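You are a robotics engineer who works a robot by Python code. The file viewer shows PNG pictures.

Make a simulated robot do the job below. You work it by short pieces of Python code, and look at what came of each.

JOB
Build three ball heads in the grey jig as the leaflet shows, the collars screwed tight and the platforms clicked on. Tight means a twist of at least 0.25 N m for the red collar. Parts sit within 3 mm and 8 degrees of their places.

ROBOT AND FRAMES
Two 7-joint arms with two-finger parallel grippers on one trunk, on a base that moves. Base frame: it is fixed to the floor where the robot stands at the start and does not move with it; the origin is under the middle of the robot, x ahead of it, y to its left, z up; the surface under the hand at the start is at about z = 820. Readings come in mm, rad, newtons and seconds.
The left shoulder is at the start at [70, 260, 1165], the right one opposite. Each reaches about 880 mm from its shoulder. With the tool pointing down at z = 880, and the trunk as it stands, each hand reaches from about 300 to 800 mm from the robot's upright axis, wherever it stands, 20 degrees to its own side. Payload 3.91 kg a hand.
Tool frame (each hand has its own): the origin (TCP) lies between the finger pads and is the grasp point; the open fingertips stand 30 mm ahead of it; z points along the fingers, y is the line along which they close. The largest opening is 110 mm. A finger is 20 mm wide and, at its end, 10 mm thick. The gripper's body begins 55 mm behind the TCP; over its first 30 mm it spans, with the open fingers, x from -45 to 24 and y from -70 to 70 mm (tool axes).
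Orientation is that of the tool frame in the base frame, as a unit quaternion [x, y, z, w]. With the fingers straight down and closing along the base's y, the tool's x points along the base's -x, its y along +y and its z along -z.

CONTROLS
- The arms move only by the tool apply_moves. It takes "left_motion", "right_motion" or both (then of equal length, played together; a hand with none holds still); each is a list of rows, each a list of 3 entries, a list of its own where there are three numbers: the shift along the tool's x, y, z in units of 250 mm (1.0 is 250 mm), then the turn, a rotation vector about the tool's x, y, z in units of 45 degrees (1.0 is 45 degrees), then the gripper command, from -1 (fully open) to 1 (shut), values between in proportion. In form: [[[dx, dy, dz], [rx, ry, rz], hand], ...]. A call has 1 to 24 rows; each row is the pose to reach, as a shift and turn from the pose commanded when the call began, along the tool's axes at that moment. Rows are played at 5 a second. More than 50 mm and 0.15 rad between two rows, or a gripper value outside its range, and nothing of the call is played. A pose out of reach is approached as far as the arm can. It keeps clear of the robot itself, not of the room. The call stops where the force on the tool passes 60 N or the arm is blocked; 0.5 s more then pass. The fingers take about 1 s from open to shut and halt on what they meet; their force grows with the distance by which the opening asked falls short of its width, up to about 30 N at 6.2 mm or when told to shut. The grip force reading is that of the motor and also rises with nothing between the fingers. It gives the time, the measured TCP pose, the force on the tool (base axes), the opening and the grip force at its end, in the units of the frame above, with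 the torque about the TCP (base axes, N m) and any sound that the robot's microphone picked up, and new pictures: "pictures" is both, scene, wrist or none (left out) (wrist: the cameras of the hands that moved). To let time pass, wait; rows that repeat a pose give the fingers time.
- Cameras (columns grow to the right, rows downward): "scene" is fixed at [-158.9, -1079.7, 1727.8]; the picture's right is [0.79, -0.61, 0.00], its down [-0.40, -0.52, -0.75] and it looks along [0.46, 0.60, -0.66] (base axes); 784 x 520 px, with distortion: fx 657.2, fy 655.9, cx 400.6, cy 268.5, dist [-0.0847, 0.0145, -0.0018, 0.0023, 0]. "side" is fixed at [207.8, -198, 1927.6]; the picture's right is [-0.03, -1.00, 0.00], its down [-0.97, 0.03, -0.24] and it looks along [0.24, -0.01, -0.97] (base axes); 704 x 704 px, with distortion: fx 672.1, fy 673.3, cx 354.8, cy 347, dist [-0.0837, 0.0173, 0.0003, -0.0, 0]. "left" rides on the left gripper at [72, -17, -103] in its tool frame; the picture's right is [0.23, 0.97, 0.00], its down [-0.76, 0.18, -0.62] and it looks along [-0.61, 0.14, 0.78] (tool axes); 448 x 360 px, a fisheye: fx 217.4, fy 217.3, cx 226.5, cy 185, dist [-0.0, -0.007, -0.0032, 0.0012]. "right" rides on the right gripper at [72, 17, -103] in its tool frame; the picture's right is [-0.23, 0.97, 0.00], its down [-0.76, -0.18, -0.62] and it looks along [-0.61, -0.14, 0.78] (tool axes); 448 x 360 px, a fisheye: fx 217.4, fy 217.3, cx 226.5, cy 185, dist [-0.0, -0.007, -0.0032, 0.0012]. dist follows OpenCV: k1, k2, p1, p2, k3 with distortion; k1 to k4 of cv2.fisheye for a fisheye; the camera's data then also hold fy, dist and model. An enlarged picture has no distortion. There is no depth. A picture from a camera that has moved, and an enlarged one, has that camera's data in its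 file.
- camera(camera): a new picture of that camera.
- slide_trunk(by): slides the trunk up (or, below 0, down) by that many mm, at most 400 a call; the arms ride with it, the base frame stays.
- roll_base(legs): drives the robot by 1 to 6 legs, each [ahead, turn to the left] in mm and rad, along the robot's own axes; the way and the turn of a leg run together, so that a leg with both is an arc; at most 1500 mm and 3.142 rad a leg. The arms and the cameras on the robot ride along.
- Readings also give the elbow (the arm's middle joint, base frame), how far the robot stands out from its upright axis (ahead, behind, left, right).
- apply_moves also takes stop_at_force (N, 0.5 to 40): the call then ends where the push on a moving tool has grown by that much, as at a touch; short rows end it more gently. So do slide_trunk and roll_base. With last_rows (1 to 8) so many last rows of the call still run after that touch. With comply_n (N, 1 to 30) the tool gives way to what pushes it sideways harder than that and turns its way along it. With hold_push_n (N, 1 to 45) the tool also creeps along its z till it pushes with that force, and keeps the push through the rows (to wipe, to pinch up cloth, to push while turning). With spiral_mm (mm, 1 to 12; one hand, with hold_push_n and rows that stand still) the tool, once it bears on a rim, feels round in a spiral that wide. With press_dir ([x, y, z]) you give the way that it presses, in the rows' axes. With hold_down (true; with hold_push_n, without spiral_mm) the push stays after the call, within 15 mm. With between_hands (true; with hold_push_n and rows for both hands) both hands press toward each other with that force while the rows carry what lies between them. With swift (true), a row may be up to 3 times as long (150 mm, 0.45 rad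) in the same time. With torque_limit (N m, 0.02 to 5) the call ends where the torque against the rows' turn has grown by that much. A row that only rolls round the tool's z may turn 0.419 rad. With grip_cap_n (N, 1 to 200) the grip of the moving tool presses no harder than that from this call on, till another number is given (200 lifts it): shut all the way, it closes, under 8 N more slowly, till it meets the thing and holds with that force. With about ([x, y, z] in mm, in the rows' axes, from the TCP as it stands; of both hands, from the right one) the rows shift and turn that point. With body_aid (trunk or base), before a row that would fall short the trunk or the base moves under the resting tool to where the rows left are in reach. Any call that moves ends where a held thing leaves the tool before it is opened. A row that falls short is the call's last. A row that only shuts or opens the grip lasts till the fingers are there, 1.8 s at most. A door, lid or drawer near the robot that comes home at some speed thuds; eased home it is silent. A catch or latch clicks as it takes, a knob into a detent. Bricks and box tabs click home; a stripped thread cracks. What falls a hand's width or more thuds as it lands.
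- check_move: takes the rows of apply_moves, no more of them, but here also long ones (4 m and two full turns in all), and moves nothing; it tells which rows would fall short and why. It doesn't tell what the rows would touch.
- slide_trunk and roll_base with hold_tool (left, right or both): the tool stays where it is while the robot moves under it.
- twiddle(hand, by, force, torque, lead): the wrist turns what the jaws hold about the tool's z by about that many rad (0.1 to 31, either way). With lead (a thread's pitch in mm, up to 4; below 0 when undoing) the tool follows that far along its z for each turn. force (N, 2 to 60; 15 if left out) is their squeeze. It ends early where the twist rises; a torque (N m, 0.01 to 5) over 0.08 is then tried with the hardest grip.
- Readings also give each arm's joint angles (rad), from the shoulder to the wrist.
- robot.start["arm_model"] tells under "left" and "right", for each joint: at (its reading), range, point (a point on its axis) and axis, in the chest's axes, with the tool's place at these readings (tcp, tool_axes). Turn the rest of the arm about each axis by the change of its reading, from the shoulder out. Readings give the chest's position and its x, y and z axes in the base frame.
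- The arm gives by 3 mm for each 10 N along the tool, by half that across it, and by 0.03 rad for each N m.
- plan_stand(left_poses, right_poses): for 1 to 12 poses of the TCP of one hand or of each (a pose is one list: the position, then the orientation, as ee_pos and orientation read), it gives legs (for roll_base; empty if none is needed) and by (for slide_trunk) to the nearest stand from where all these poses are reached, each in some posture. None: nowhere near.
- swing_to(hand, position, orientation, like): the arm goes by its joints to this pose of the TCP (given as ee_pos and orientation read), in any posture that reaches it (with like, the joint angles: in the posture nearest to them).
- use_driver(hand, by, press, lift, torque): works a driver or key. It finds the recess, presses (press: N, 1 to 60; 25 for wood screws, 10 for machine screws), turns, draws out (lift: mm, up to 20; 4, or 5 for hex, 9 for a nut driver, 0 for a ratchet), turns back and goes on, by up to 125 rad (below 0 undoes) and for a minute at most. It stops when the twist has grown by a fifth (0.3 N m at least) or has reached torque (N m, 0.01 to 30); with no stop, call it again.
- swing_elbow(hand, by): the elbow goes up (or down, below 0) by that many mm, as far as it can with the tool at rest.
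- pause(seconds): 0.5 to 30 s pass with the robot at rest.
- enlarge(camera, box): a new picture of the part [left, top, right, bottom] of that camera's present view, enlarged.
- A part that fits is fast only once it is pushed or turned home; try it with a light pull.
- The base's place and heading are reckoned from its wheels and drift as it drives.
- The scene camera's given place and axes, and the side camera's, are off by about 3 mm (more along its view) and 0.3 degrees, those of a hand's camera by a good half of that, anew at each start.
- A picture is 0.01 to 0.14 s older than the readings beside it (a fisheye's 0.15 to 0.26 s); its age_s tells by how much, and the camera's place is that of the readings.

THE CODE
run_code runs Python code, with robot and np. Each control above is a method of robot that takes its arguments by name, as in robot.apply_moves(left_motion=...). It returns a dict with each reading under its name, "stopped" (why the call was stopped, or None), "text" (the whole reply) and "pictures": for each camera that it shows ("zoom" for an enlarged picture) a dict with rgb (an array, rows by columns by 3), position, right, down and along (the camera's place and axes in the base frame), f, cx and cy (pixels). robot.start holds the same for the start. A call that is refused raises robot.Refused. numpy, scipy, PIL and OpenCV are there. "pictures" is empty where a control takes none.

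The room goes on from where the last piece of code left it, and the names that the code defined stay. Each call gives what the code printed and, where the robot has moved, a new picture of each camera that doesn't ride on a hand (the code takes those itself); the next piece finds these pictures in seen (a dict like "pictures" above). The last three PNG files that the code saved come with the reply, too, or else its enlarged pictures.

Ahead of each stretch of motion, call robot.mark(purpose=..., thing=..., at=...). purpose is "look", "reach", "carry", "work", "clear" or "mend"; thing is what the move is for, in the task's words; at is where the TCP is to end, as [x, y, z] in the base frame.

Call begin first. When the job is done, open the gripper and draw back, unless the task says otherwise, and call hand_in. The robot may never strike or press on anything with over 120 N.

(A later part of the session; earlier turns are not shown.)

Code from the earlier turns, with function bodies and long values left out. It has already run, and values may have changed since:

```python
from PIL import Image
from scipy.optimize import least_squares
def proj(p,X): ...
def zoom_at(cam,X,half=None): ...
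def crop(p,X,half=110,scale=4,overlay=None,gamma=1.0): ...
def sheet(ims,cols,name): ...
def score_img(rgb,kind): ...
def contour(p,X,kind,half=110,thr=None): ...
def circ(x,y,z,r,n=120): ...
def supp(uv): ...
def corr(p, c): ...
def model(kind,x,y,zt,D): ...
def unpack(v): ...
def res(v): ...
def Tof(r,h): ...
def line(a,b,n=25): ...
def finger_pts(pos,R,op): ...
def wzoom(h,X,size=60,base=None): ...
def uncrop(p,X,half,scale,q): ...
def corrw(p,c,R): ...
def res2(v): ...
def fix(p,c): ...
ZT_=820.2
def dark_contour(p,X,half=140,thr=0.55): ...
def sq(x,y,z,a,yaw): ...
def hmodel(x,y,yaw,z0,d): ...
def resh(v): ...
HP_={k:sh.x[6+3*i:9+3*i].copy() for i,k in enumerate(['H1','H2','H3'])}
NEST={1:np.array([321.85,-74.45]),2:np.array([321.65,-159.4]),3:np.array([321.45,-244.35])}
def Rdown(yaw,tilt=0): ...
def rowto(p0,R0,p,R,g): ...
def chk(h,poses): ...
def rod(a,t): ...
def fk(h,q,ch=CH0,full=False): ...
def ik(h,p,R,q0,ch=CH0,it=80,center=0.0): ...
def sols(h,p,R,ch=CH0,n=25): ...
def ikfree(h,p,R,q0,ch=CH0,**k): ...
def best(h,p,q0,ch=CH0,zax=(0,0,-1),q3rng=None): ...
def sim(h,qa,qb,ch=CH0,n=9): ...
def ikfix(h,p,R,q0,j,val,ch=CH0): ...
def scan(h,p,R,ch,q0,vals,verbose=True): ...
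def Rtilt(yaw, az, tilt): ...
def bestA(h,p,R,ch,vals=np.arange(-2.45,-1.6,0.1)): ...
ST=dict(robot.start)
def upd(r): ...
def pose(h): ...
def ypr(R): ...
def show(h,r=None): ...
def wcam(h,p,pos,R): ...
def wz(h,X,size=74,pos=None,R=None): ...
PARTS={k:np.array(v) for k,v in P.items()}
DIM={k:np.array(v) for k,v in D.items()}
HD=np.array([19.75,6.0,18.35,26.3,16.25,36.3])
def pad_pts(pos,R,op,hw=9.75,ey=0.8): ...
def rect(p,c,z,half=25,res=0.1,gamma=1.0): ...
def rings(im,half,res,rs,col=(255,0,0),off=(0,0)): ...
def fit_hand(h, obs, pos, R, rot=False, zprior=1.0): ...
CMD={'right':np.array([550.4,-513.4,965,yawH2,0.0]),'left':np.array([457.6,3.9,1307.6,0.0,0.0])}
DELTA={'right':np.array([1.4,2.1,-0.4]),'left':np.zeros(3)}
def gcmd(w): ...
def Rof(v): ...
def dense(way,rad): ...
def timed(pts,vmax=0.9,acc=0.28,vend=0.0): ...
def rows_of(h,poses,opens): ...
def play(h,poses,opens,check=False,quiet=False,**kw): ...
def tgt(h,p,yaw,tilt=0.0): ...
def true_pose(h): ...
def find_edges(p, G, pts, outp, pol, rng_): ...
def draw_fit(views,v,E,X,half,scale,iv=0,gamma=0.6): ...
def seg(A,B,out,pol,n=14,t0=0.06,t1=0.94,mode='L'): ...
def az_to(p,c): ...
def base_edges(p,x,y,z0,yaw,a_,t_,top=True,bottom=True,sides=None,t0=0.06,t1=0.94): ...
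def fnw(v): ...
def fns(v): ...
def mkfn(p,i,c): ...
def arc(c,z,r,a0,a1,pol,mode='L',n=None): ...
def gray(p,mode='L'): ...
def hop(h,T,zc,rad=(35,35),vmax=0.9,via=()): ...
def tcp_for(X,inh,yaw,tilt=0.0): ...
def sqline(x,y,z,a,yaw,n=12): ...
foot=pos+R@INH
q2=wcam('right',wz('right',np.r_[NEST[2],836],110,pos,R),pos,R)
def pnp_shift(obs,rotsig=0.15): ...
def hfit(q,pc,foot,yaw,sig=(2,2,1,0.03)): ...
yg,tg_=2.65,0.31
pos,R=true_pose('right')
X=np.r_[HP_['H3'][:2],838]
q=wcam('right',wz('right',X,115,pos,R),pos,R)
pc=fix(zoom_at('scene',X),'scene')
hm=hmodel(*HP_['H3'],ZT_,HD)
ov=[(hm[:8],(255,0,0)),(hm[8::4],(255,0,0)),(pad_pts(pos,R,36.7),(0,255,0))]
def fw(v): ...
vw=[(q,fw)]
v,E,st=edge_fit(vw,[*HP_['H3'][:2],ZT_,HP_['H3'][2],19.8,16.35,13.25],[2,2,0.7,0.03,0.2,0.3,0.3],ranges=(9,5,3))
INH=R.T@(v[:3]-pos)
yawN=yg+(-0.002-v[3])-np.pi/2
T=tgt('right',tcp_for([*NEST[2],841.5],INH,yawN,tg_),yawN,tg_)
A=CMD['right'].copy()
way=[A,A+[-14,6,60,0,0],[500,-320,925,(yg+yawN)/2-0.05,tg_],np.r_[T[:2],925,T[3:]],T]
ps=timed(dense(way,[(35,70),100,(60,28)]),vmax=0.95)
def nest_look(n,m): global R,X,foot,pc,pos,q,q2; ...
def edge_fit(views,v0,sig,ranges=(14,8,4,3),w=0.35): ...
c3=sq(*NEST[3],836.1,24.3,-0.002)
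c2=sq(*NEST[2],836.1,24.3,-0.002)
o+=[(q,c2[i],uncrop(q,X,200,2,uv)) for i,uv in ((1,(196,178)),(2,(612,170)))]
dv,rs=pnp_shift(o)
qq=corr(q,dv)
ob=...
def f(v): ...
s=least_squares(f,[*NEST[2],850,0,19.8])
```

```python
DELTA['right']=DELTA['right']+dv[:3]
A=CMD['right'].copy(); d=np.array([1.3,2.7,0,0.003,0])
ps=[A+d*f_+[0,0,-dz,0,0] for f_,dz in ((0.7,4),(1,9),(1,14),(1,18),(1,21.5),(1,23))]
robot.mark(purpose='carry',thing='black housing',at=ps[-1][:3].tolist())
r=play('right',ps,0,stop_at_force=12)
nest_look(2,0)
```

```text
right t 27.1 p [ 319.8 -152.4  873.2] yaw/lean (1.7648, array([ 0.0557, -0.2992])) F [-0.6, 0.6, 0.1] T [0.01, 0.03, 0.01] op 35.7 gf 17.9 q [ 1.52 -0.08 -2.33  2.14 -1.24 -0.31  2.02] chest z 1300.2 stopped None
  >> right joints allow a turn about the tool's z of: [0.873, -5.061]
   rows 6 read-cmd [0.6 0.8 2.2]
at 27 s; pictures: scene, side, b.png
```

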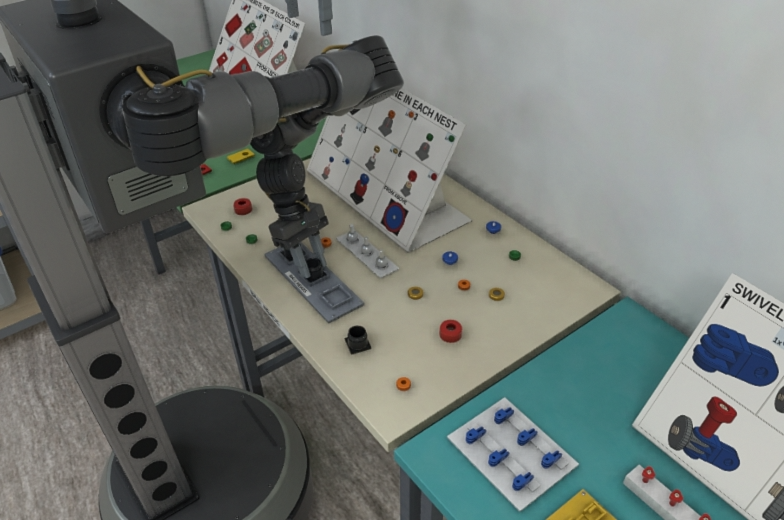

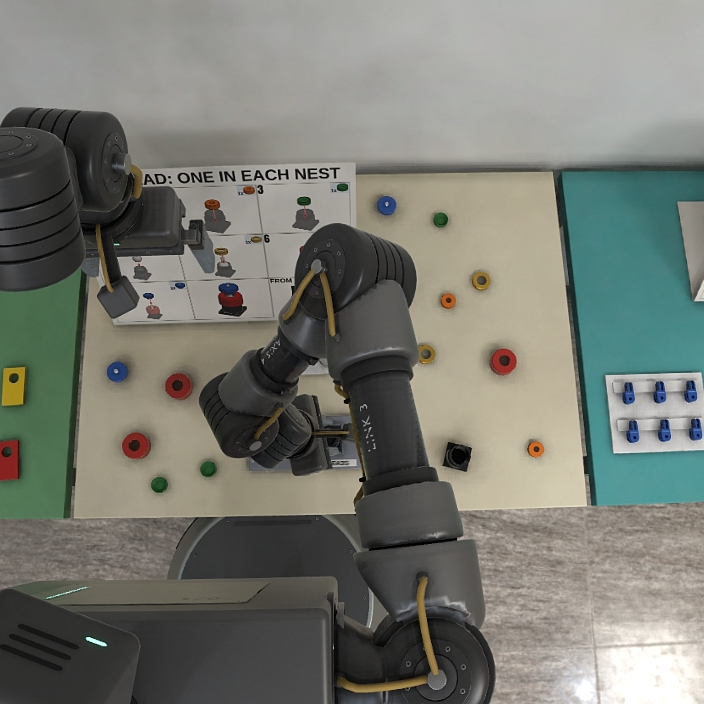

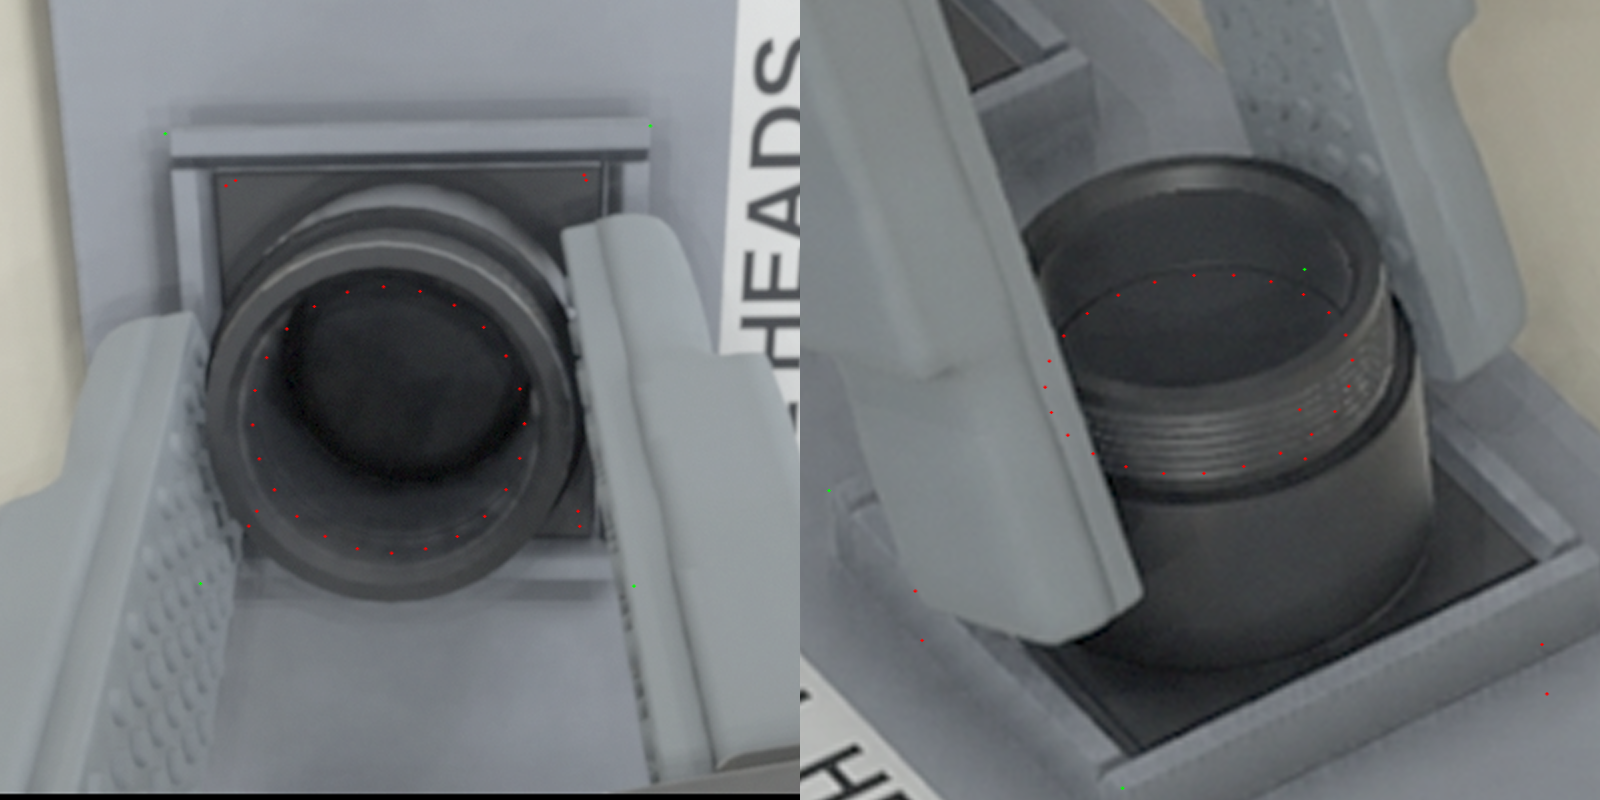

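```python
A=CMD['right']+[0,0,-1.8,0,0]
yg=np.pi/2+HP_['H1'][2]+0.002
DELTA['right']=np.array([1.4,1.0,0.8])
T=tgt('right',[*HP_['H1'][:2],863],yg)
way=[A,np.r_[A[:2]+[-2,8],918,A[3:]],np.r_[T[:2],915,T[3:]],T]
ps=timed(dense(way,[(22,50),(50,25)]),vmax=0.9)
robot.mark(purpose='reach',thing='black housing',at=T[:3].tolist())
r=play('right',[A,A]+list(ps)+[T],[0,56]+[56]*len(ps)+[0],check=True)
pos,R=true_pose('right'); X=np.r_[HP_['H1'][:2],838]
q=wcam('right',wz('right',X,115,pos,R),pos,R); pc=fix(zoom_at('scene',X),'scene')
o_=hfit(q,pc,np.r_[HP_['H1'][:2],ZT_],HP_['H1'][2],sig=(2,2,0.7,0.03))
```

```text
right t 32.4 p [ 287.2 -370.5  862.7] yaw/lean (1.287, array([-0.0008,  0.0044])) F [0.1, -0.5, 0.2] T [-0.04, 0.0, -0.02] op 36.0 gf 17.5 q [ 1.37  1.07 -2.17  2.28 -0.98 -0.56  1.35] chest z 1301.9 stopped None
  >> right joints allow a turn about the tool's z of: [1.571, -4.363]
   rows 16 read-cmd [ 1.1 -0.8  0.5]
  foot [ 287.298 -369.12   821.244   -0.285] (113, 0.97, 0.87)
  foot [ 287.969 -368.556  820.274   -0.282] (78, 0.31, 0.95)
  foot [ 287.326 -369.123  821.17    -0.284] (191, 0.46, 0.88)
at 32 s; pictures: scene, side, a.png
```

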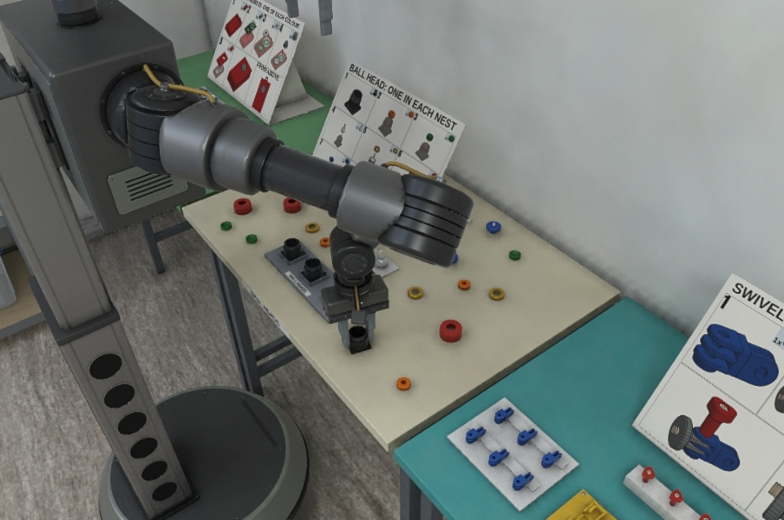

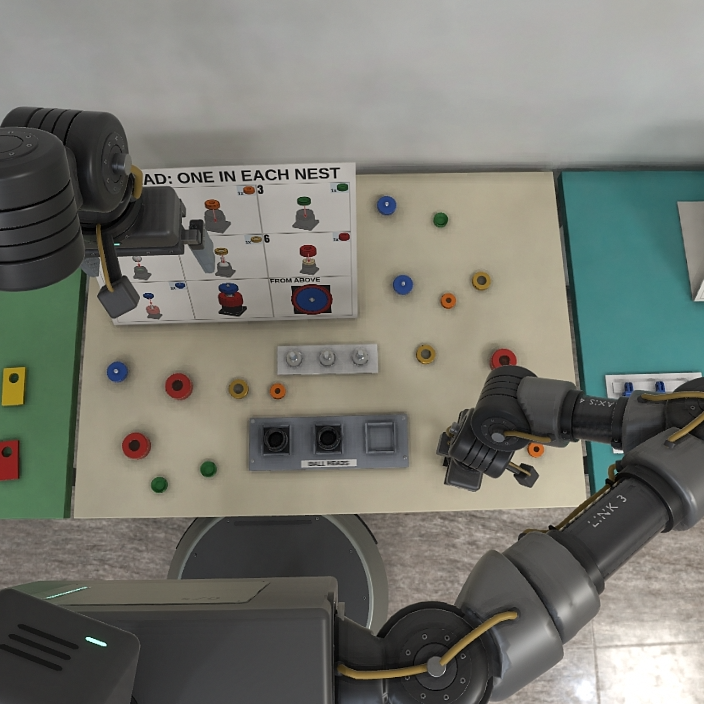

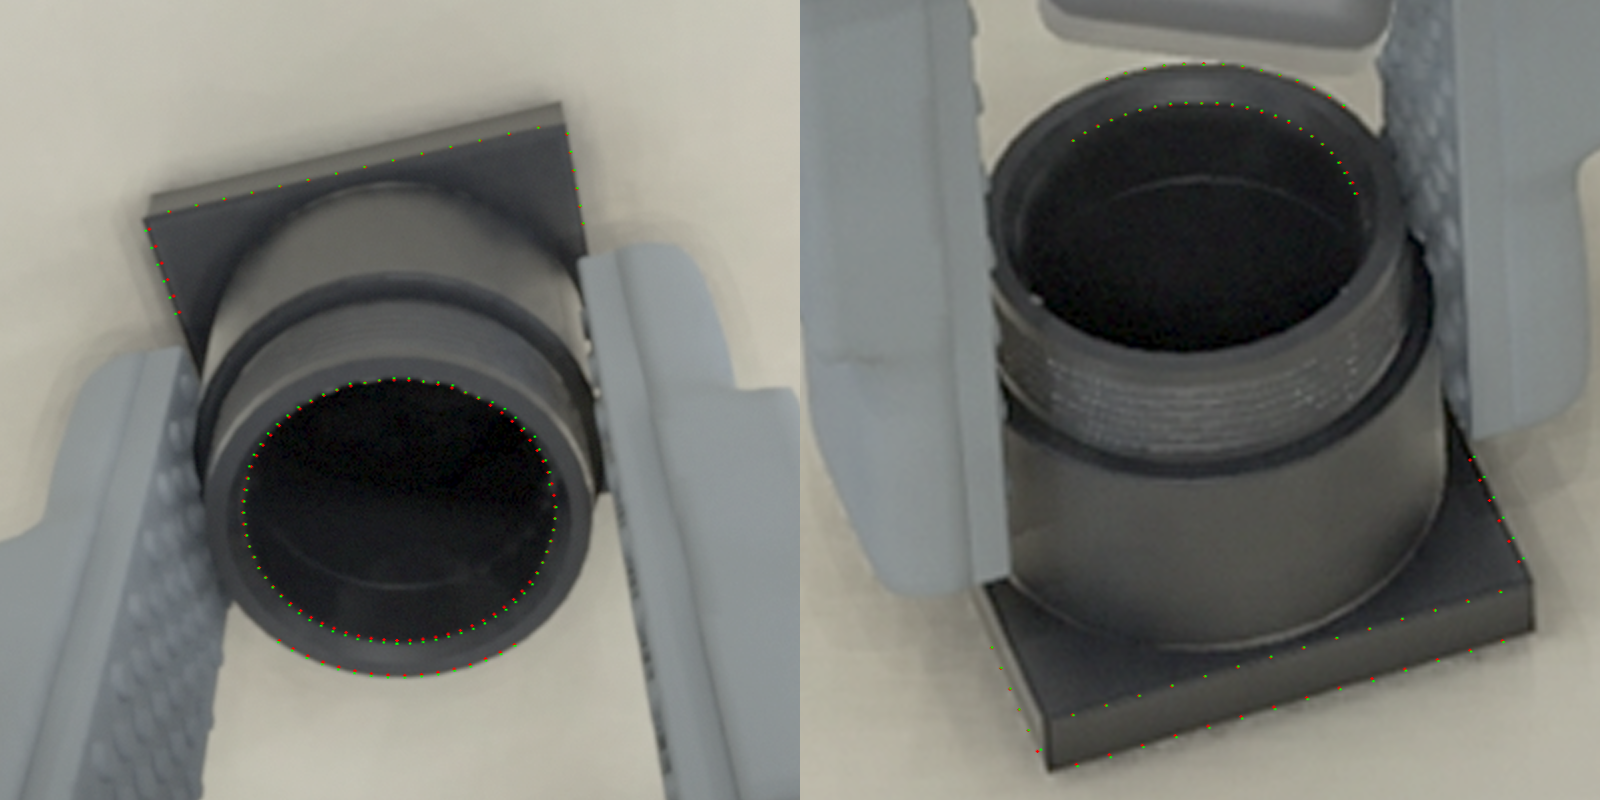

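```python
SEAT={}
for n in (1,2):
    SEAT[n]=(fix(zoom_at('side',np.r_[NEST[n],850]),'side'),fix(zoom_at('scene',np.r_[NEST[n],850]),'scene'))
sheet([crop(SEAT[n][j],np.r_[NEST[n],850],110,3,gamma=0.55,overlay=[(circ(*NEST[n],862.1,13.25,24),(255,0,0)),(sq(*NEST[n],836.1,24.3,0),(0,255,0))])[0] for j in (0,1) for n in (1,2)],2,'c.png')
INH=R.T@(np.array([287.4,-368.7,820.4])-pos); yawN=yg+(-0.002+0.284); print(INH,yawN)
T=tgt('right',tcp_for([*NEST[3],841.5],INH,yawN),yawN)
ps=hop('right',T,900,rad=((25,40),(40,14)),vmax=0.8)
robot.mark(purpose='carry',thing='black housing',at=T[:3].tolist())
r=play('right',ps,0,check=True)
nest_look(3,0)
```

```text
[ 0.04053413  0.05727452 42.6       ] 1.5691267592977087
right t 34.5 p [ 320.1 -245.7  883.2] yaw/lean (1.568, array([0.0014, 0.0014])) F [-0.2, -0.2, -0.3] T [0.02, -0.02, -0.02] op 36.0 gf 18.2 q [ 1.42  0.61 -2.12  2.32 -1.16 -0.51  1.64] chest z 1301.4 stopped None
  >> right joints allow a turn about the tool's z of: [1.222, -4.538]
   rows 8 read-cmd [-0.  -0.4 -0.1]
at 35 s; pictures: scene, side, c.png, b.png
```

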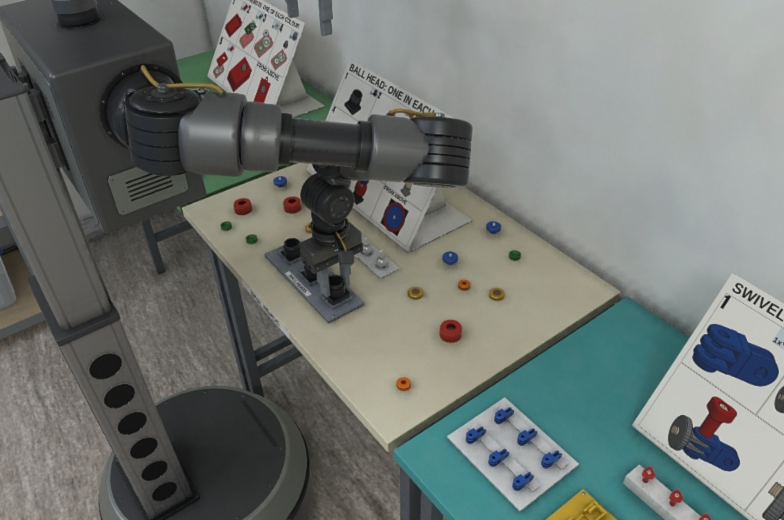

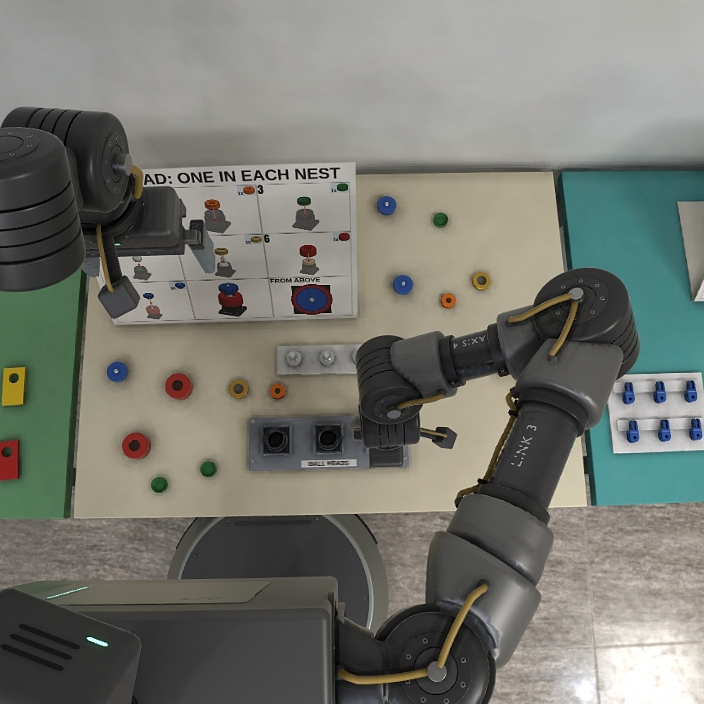

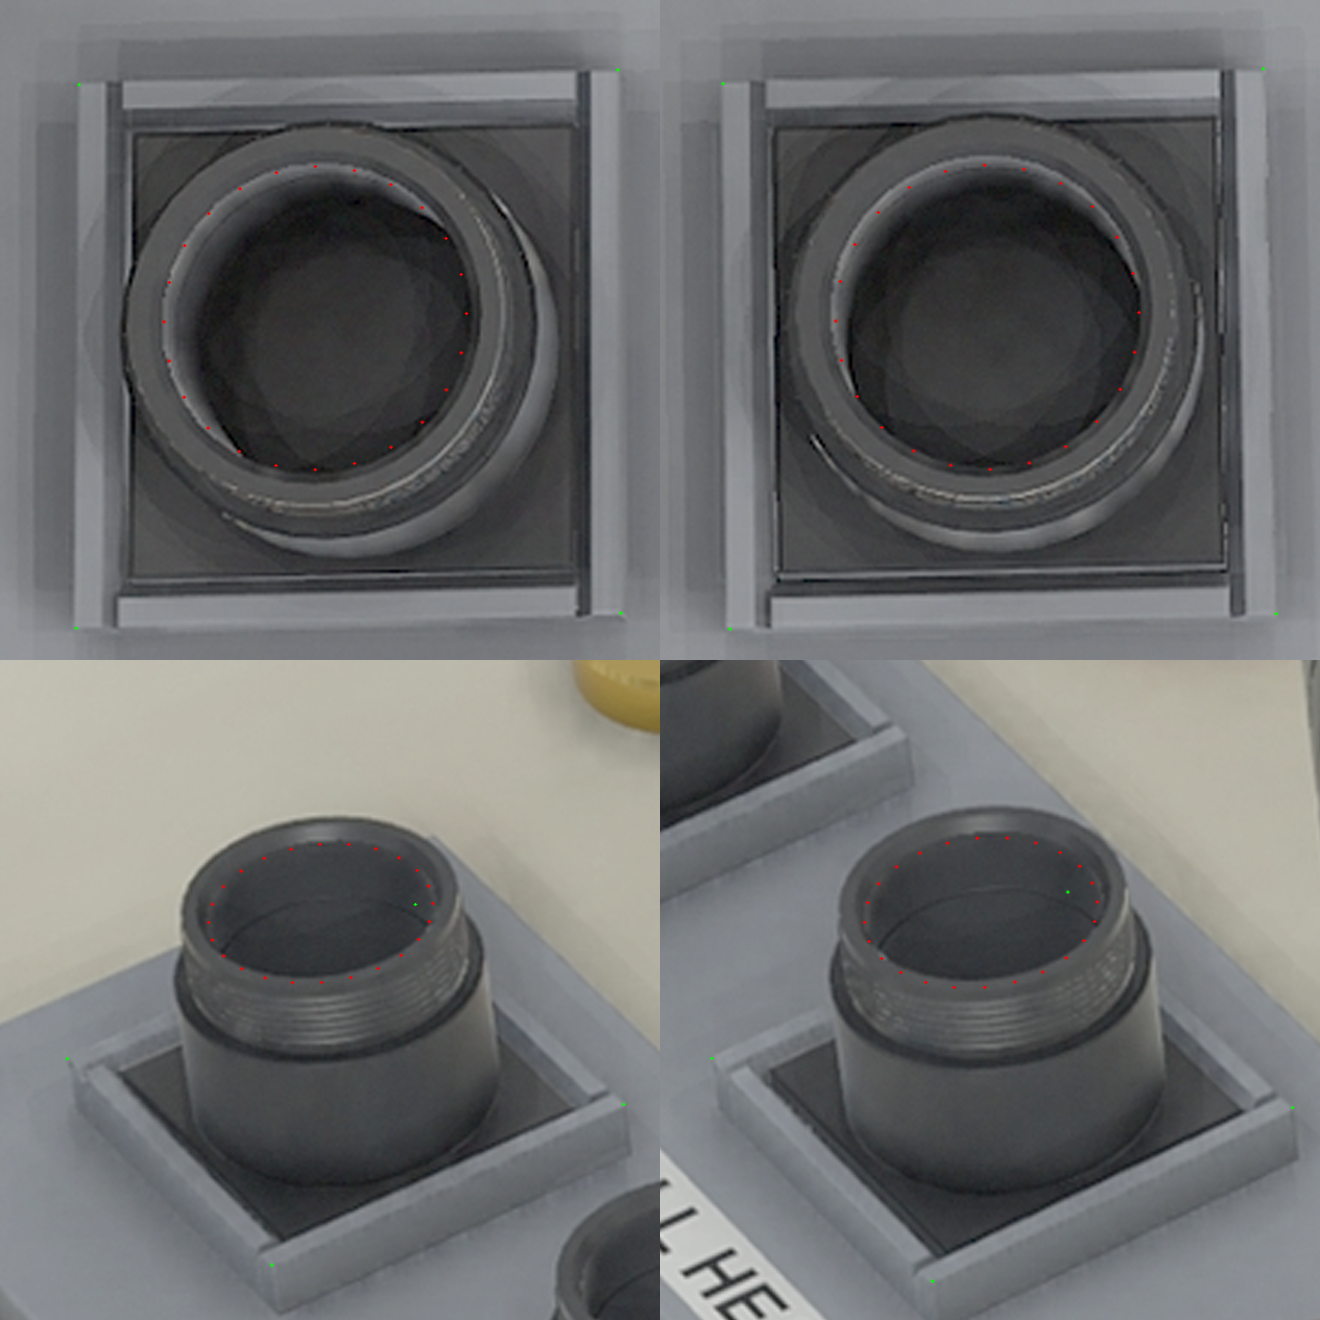

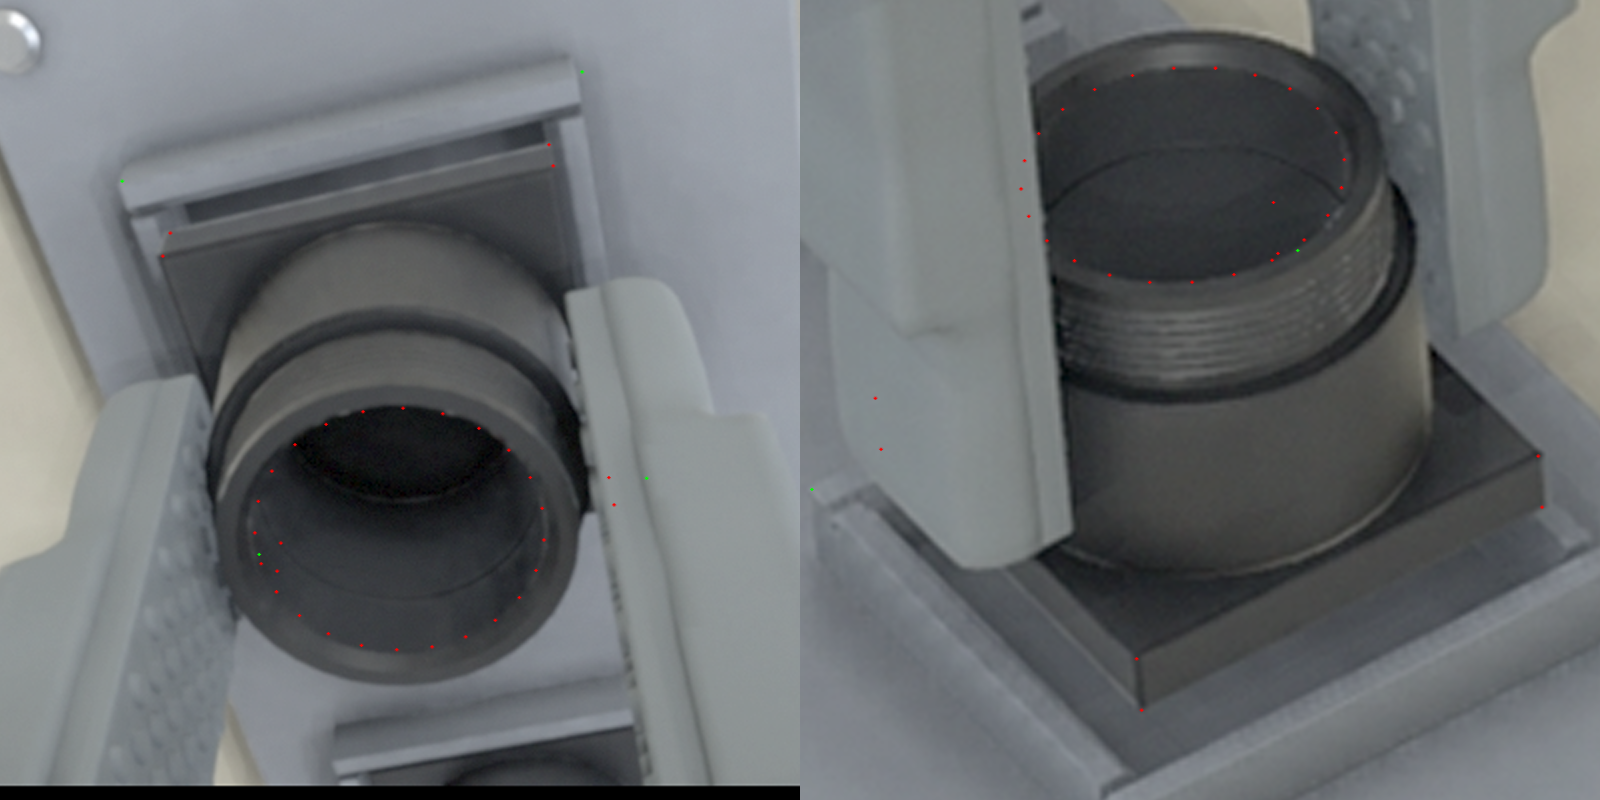

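```python
A=CMD['right'].copy(); d=np.array([0.1,0.0,0,0,0])
ps=[A+d+[0,0,-dz,0,0] for dz in (3,7.5,12,14.5,15.5)]
robot.mark(purpose='carry',thing='black housing',at=ps[-1][:3].tolist())
r=play('right',ps,0,stop_at_force=12)
nest_look(3,0)
```

```text
right t 35.7 p [ 320.5 -244.6  870.4] yaw/lean (1.5708, array([0.0014, 0.0014])) F [0.6, -0.8, 3.2] T [0.03, 0.06, 0.04] op 36.0 gf 18.1 q [ 1.39  0.61 -2.12  2.28 -1.14 -0.53  1.6 ] chest z 1301.5 stopped None
  >> right joints allow a turn about the tool's z of: [1.396, -4.538]
   rows 5 read-cmd [0.3 0.7 2.6]
at 36 s; pictures: scene, side, b.png
```

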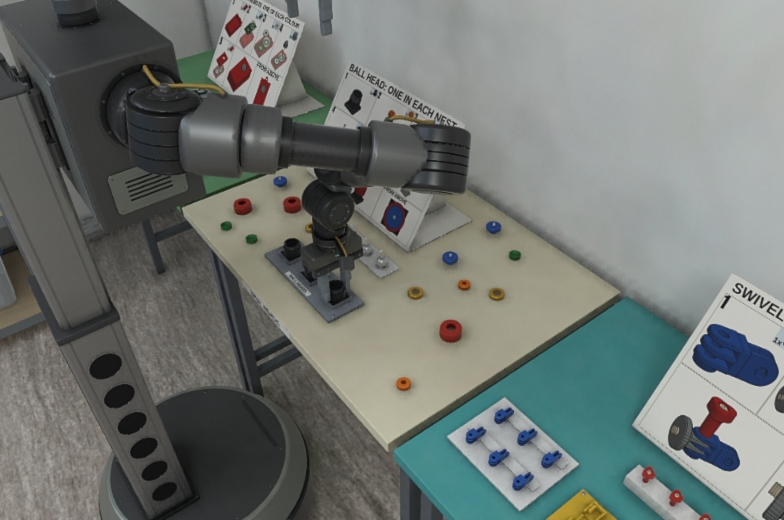

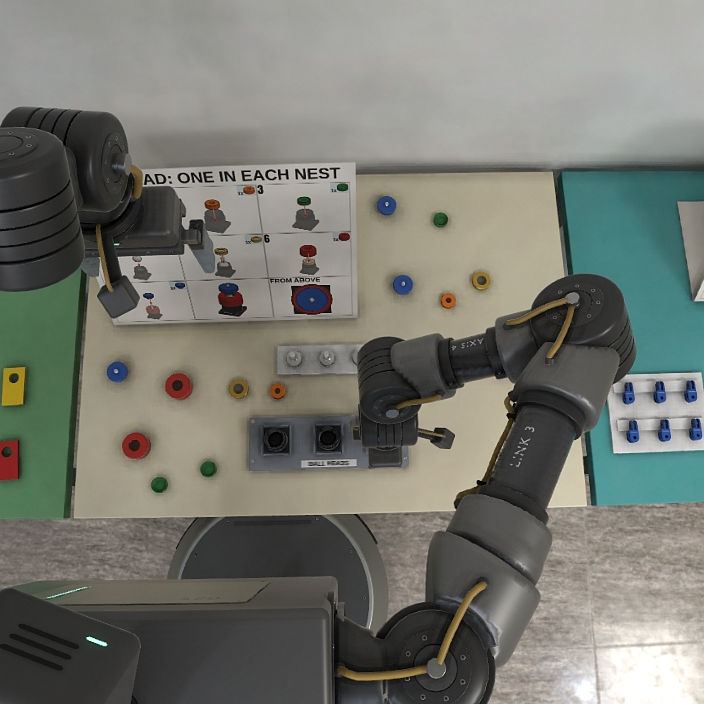

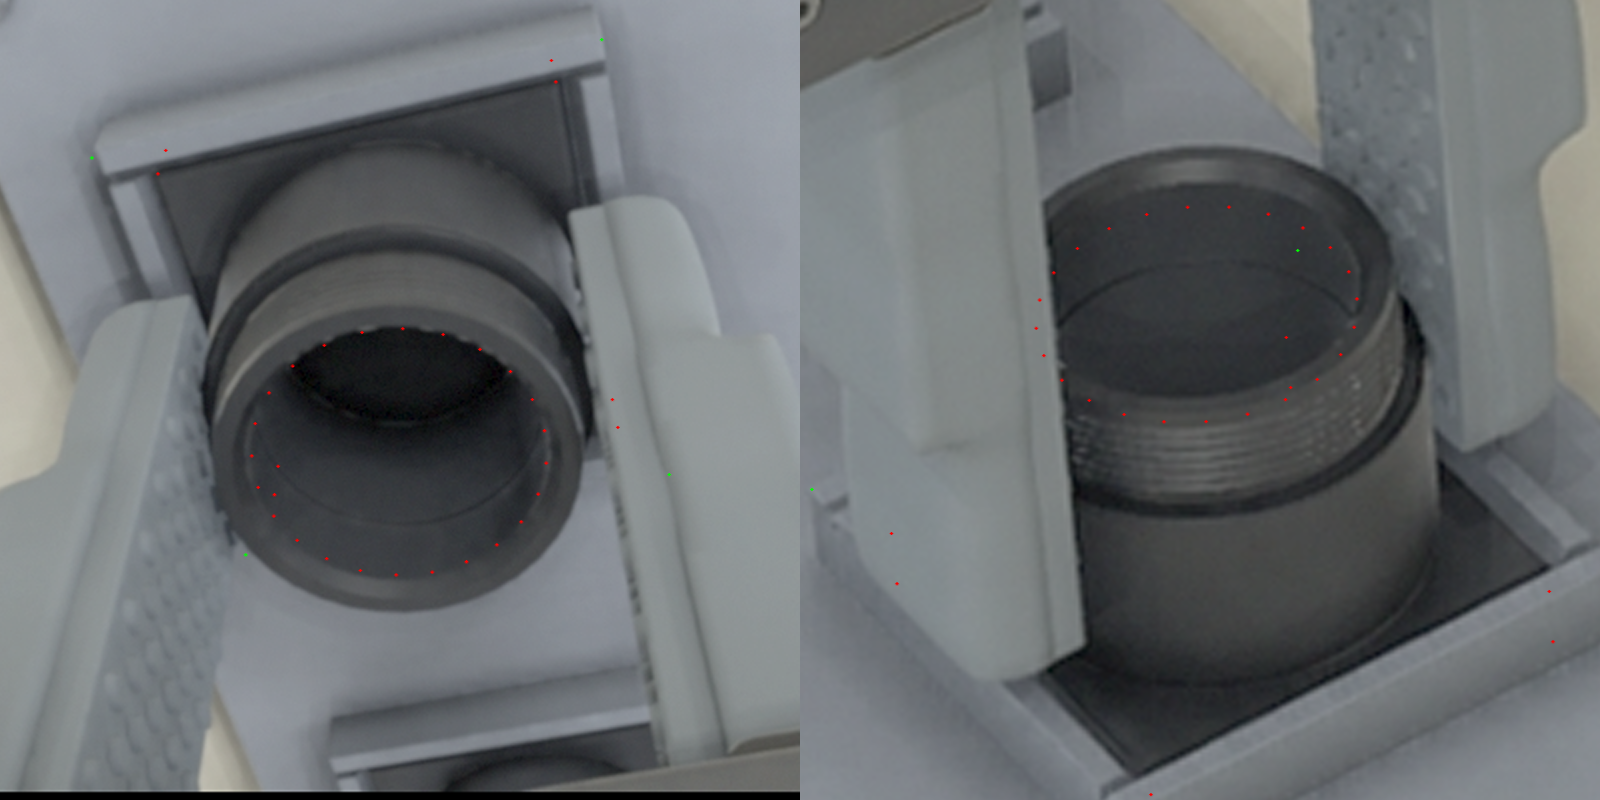

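```python
def reach(h,T,w,zc,thing,first_open=None,shut=False,rad=None,via=(),vmax=0.9,**kw):
    A=CMD[h].copy()
    if rad is None: rad=((min(25,max(zc-A[2]-30,5)),50),(50,min(30,zc-T[2]-22)))
    ps=list(hop(h,T,zc,rad=rad,vmax=vmax,via=via)); op=[w]*len(ps)
    if first_open is not None: ps=[A]+ps; op=[first_open,first_open,first_open]+op[2:]
    if shut: ps=ps+[T]; op=op+[0]
    robot.mark(purpose='reach',thing=thing,at=(T[:3]+DELTA[h]).round(1).tolist())
    return play(h,ps,op,check=True,**kw)
def part_edges(kind,cam,v,far=True):
    az=az_to(cam,v); x,y,z=v[:3]
    if kind=='O':
        return [arc(v,z+0.5,12.5,az-50,az+50,-1,'O'),arc(v,z+9.0,12.4,az+125,az+235,-1,'O'),arc(v,z+9.6,4.7,az-180,az+180,1,'L',n=40)]
def look_part(h,k,size=80,name='a.png',X0=None,op=None):
    global pos,R,q,pc
    pos,R=true_pose(h); X=np.r_[PARTS[k],ZT_] if X0 is None else X0
    q=wcam(h,wz(h,X+[0,0,6],size,pos,R),pos,R); pc=fix(zoom_at('scene',X),'scene')
    ov=[(model(k[0],*X,DIM)[::5],(255,255,255)),(pad_pts(pos,R,op or ST[h+'_opening']),(0,255,0))]
    sheet([crop(q,X+[0,0,6],200,2,overlay=ov,gamma=0.8)[0],crop(pc,X+[0,0,8],100,4,overlay=ov,gamma=0.8)[0]],2,name)
T=tgt('right',[*PARTS['O3'],854.8],1.35)
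r=reach('right',T,40,912,'orange disc',first_open=50)
look_part('right','O3')
```

```text
right t 39.5 p [ 293.7 -500.8  854.3] yaw/lean (1.3526, array([-0.0022, -0.0069])) F [1.0, 0.1, 0.4] T [0.02, -0.04, -0.01] op 40.0 gf 0.1 q [ 1.39  1.39 -2.14  2.02 -0.89 -0.34  0.74] chest z 1298.8 stopped None
  >> right joints allow a turn about the tool's z of: [2.269, -3.665]
   rows 14 read-cmd [-0.  -0.8  0.3]
at 40 s; pictures: scene, side, a.png
```

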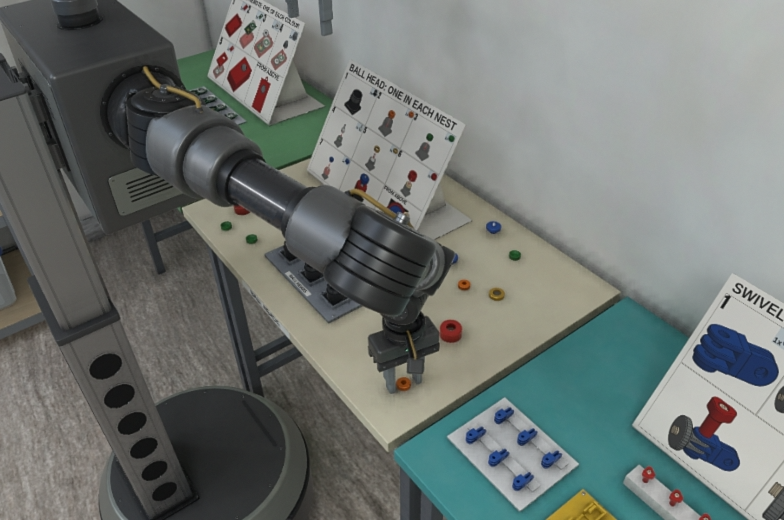

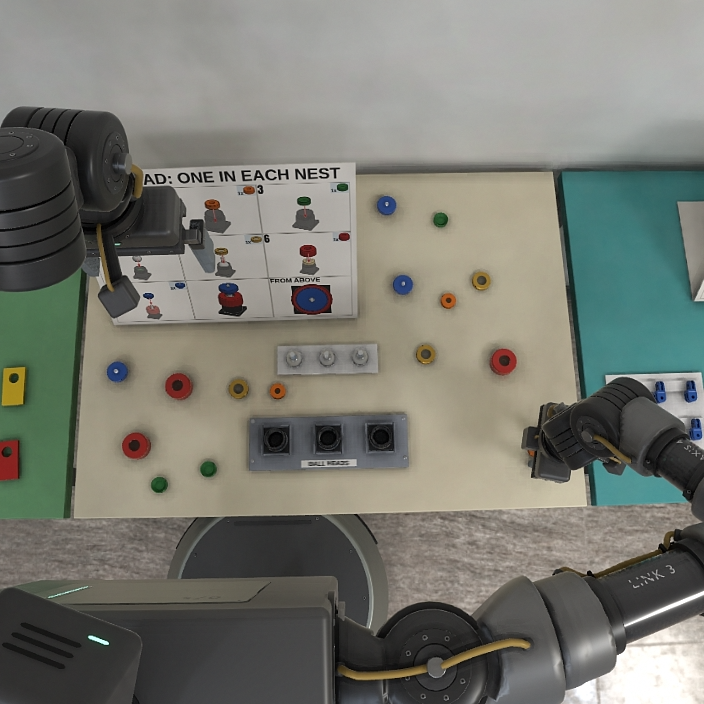

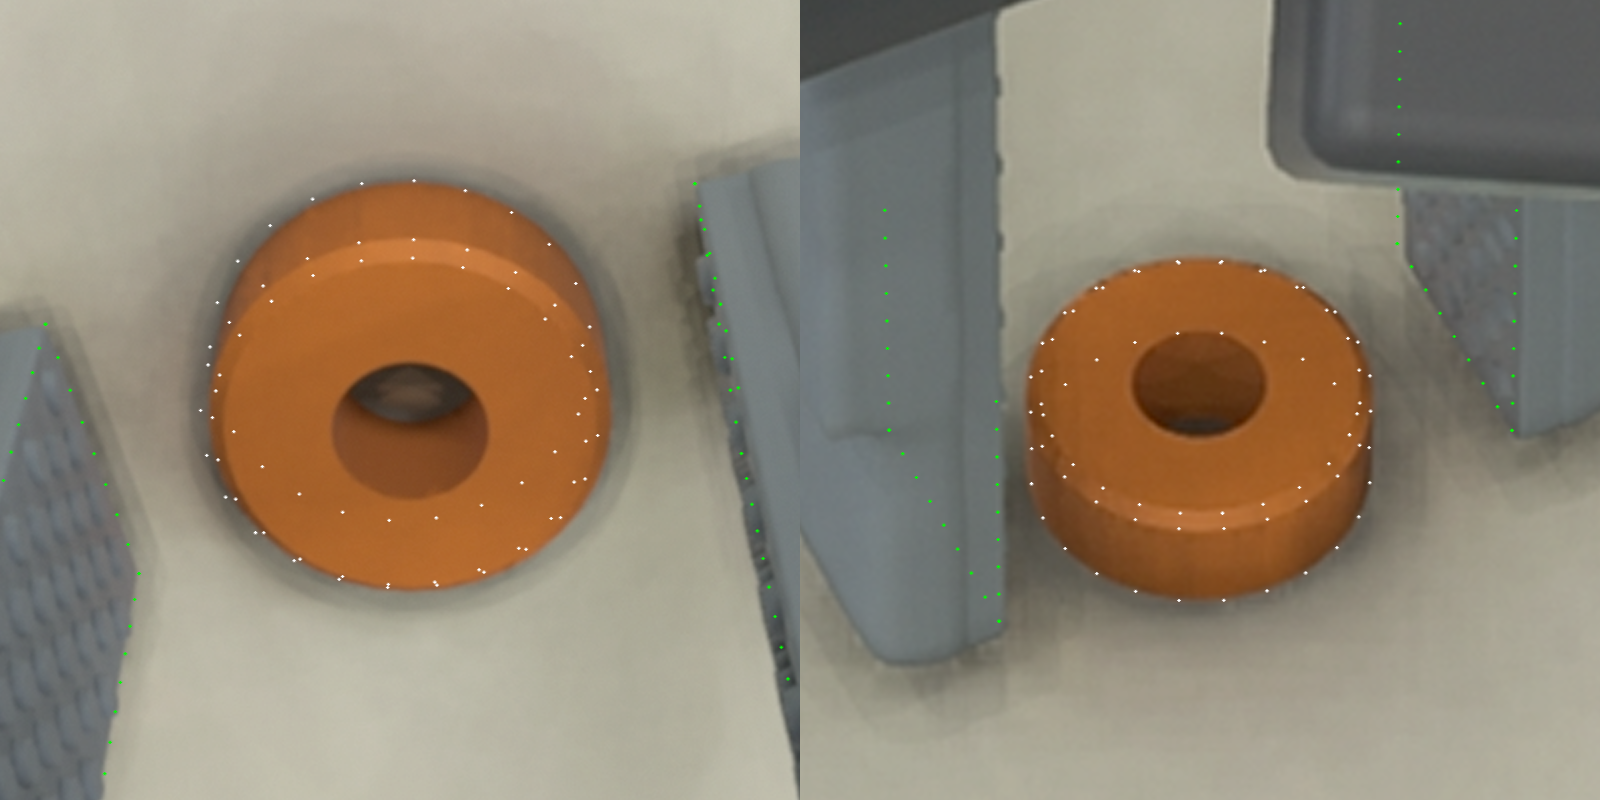

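```python
HPOS={}
for n in (1,2,3):
    ps_=fix(zoom_at('side',np.r_[NEST[n],850]),'side')
    def fn(v):
        T_=sq(v[0],v[1],833.9,v[3],v[2]); nr=[(1,0,0),(0,-1,0),(-1,0,0),(0,1,0)]
        az=az_to(ps_,v)
        return [arc(v,862.1,v[4],az-180,az+180,0),arc(v,854.5,v[5],az-60,az+60,0)]
    v,E,st=edge_fit([(ps_,fn)],[*NEST[n],0,19.8,13.3,18.3],[1,1,0.01,0.2,0.2,0.2],ranges=(4,3,2)); print(n,v.round(2),st,(v[:2]-NEST[n]).round(2)); HPOS[n]=v[:2]
    SEAT[n]=(ps_,)
sheet([rings(rect(SEAT[n][0],HPOS[n],863.3,20,0.08,0.55),20,0.08,[13.3,14.6,16.4]) for n in (1,2,3)],3,'b.png')
robot.mark(purpose='reach',thing='orange disc',at=(CMD['right'][:3]+DELTA['right']).tolist())
r=play('right',[CMD['right']],0,grip_cap_n=14)
look_part('right','O3')
def fw(v):
    az=az_to(q,v); z=v[2]
    return [arc(v,z+0.5,v[3],az-50,az+50,-1,'O'),arc(v,z+9.0,v[4],az+125,az+235,-1,'O'),arc(v,z+9.6,v[5],az-90,az+90,1,'L')]
v,E,st=edge_fit([(q,fw)],[*PARTS['O3'],ZT_,12.5,12.5,4.5],[2,2,0.5,0.2,0.2,0.3]); print('wrist',v.round(2),st)
def fs(v):
    az=az_to(pc,v); z=v[2]
    return [arc(v,z+0.5,v[3],az-50,az+70,-1,'O'),arc(v,z+9.4,v[4],az+125,az+235,-1,'O'),arc(v,z+9.6,v[5],az-180,az+180,1,'L',n=30)]
v,E,st=edge_fit([(pc,fs)],[*PARTS['O3'],ZT_,12.5,12.2,4.5],[2,2,0.05,0.2,0.2,0.3],ranges=(6,4,3)); print('scene',v.round(2),st,PARTS['O3'])
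```

```text
1 [321.76 -74.65  -0.    19.8   13.52  18.44] (96, 0.36, 1.0) [-0.09 -0.2 ]
2 [ 321.73 -159.41   -0.     19.8    13.22   18.24] (96, 0.27, 0.89) [ 0.08 -0.01]
3 [ 321.3  -244.43   -0.     19.8    13.22   18.24] (96, 0.22, 0.95) [-0.15 -0.08]
right t 41.1 p [ 293.8 -500.9  854.4] yaw/lean (1.3526, array([-0.0006, -0.0056])) F [-0.3, -0.2, 0.0] T [0.03, -0.02, 0.01] op 25.0 gf 14.9 q [ 1.39  1.39 -2.14  2.02 -0.89 -0.33  0.74] chest z 1298.7 stopped None
  >> right joints allow a turn about the tool's z of: [2.269, -3.665]
   rows 1 read-cmd [ 0.1 -0.9  0.4]
wrist [ 295.54 -498.17  820.51   12.66   12.68    4.84] (78, 0.29, 1.0)
scene [ 295.83 -499.02  820.2    12.49   12.17    4.76] (74, 0.18, 0.96) [ 295.14729245 -499.02974928]
at 41 s; pictures: scene, side, b.png, a.png
```

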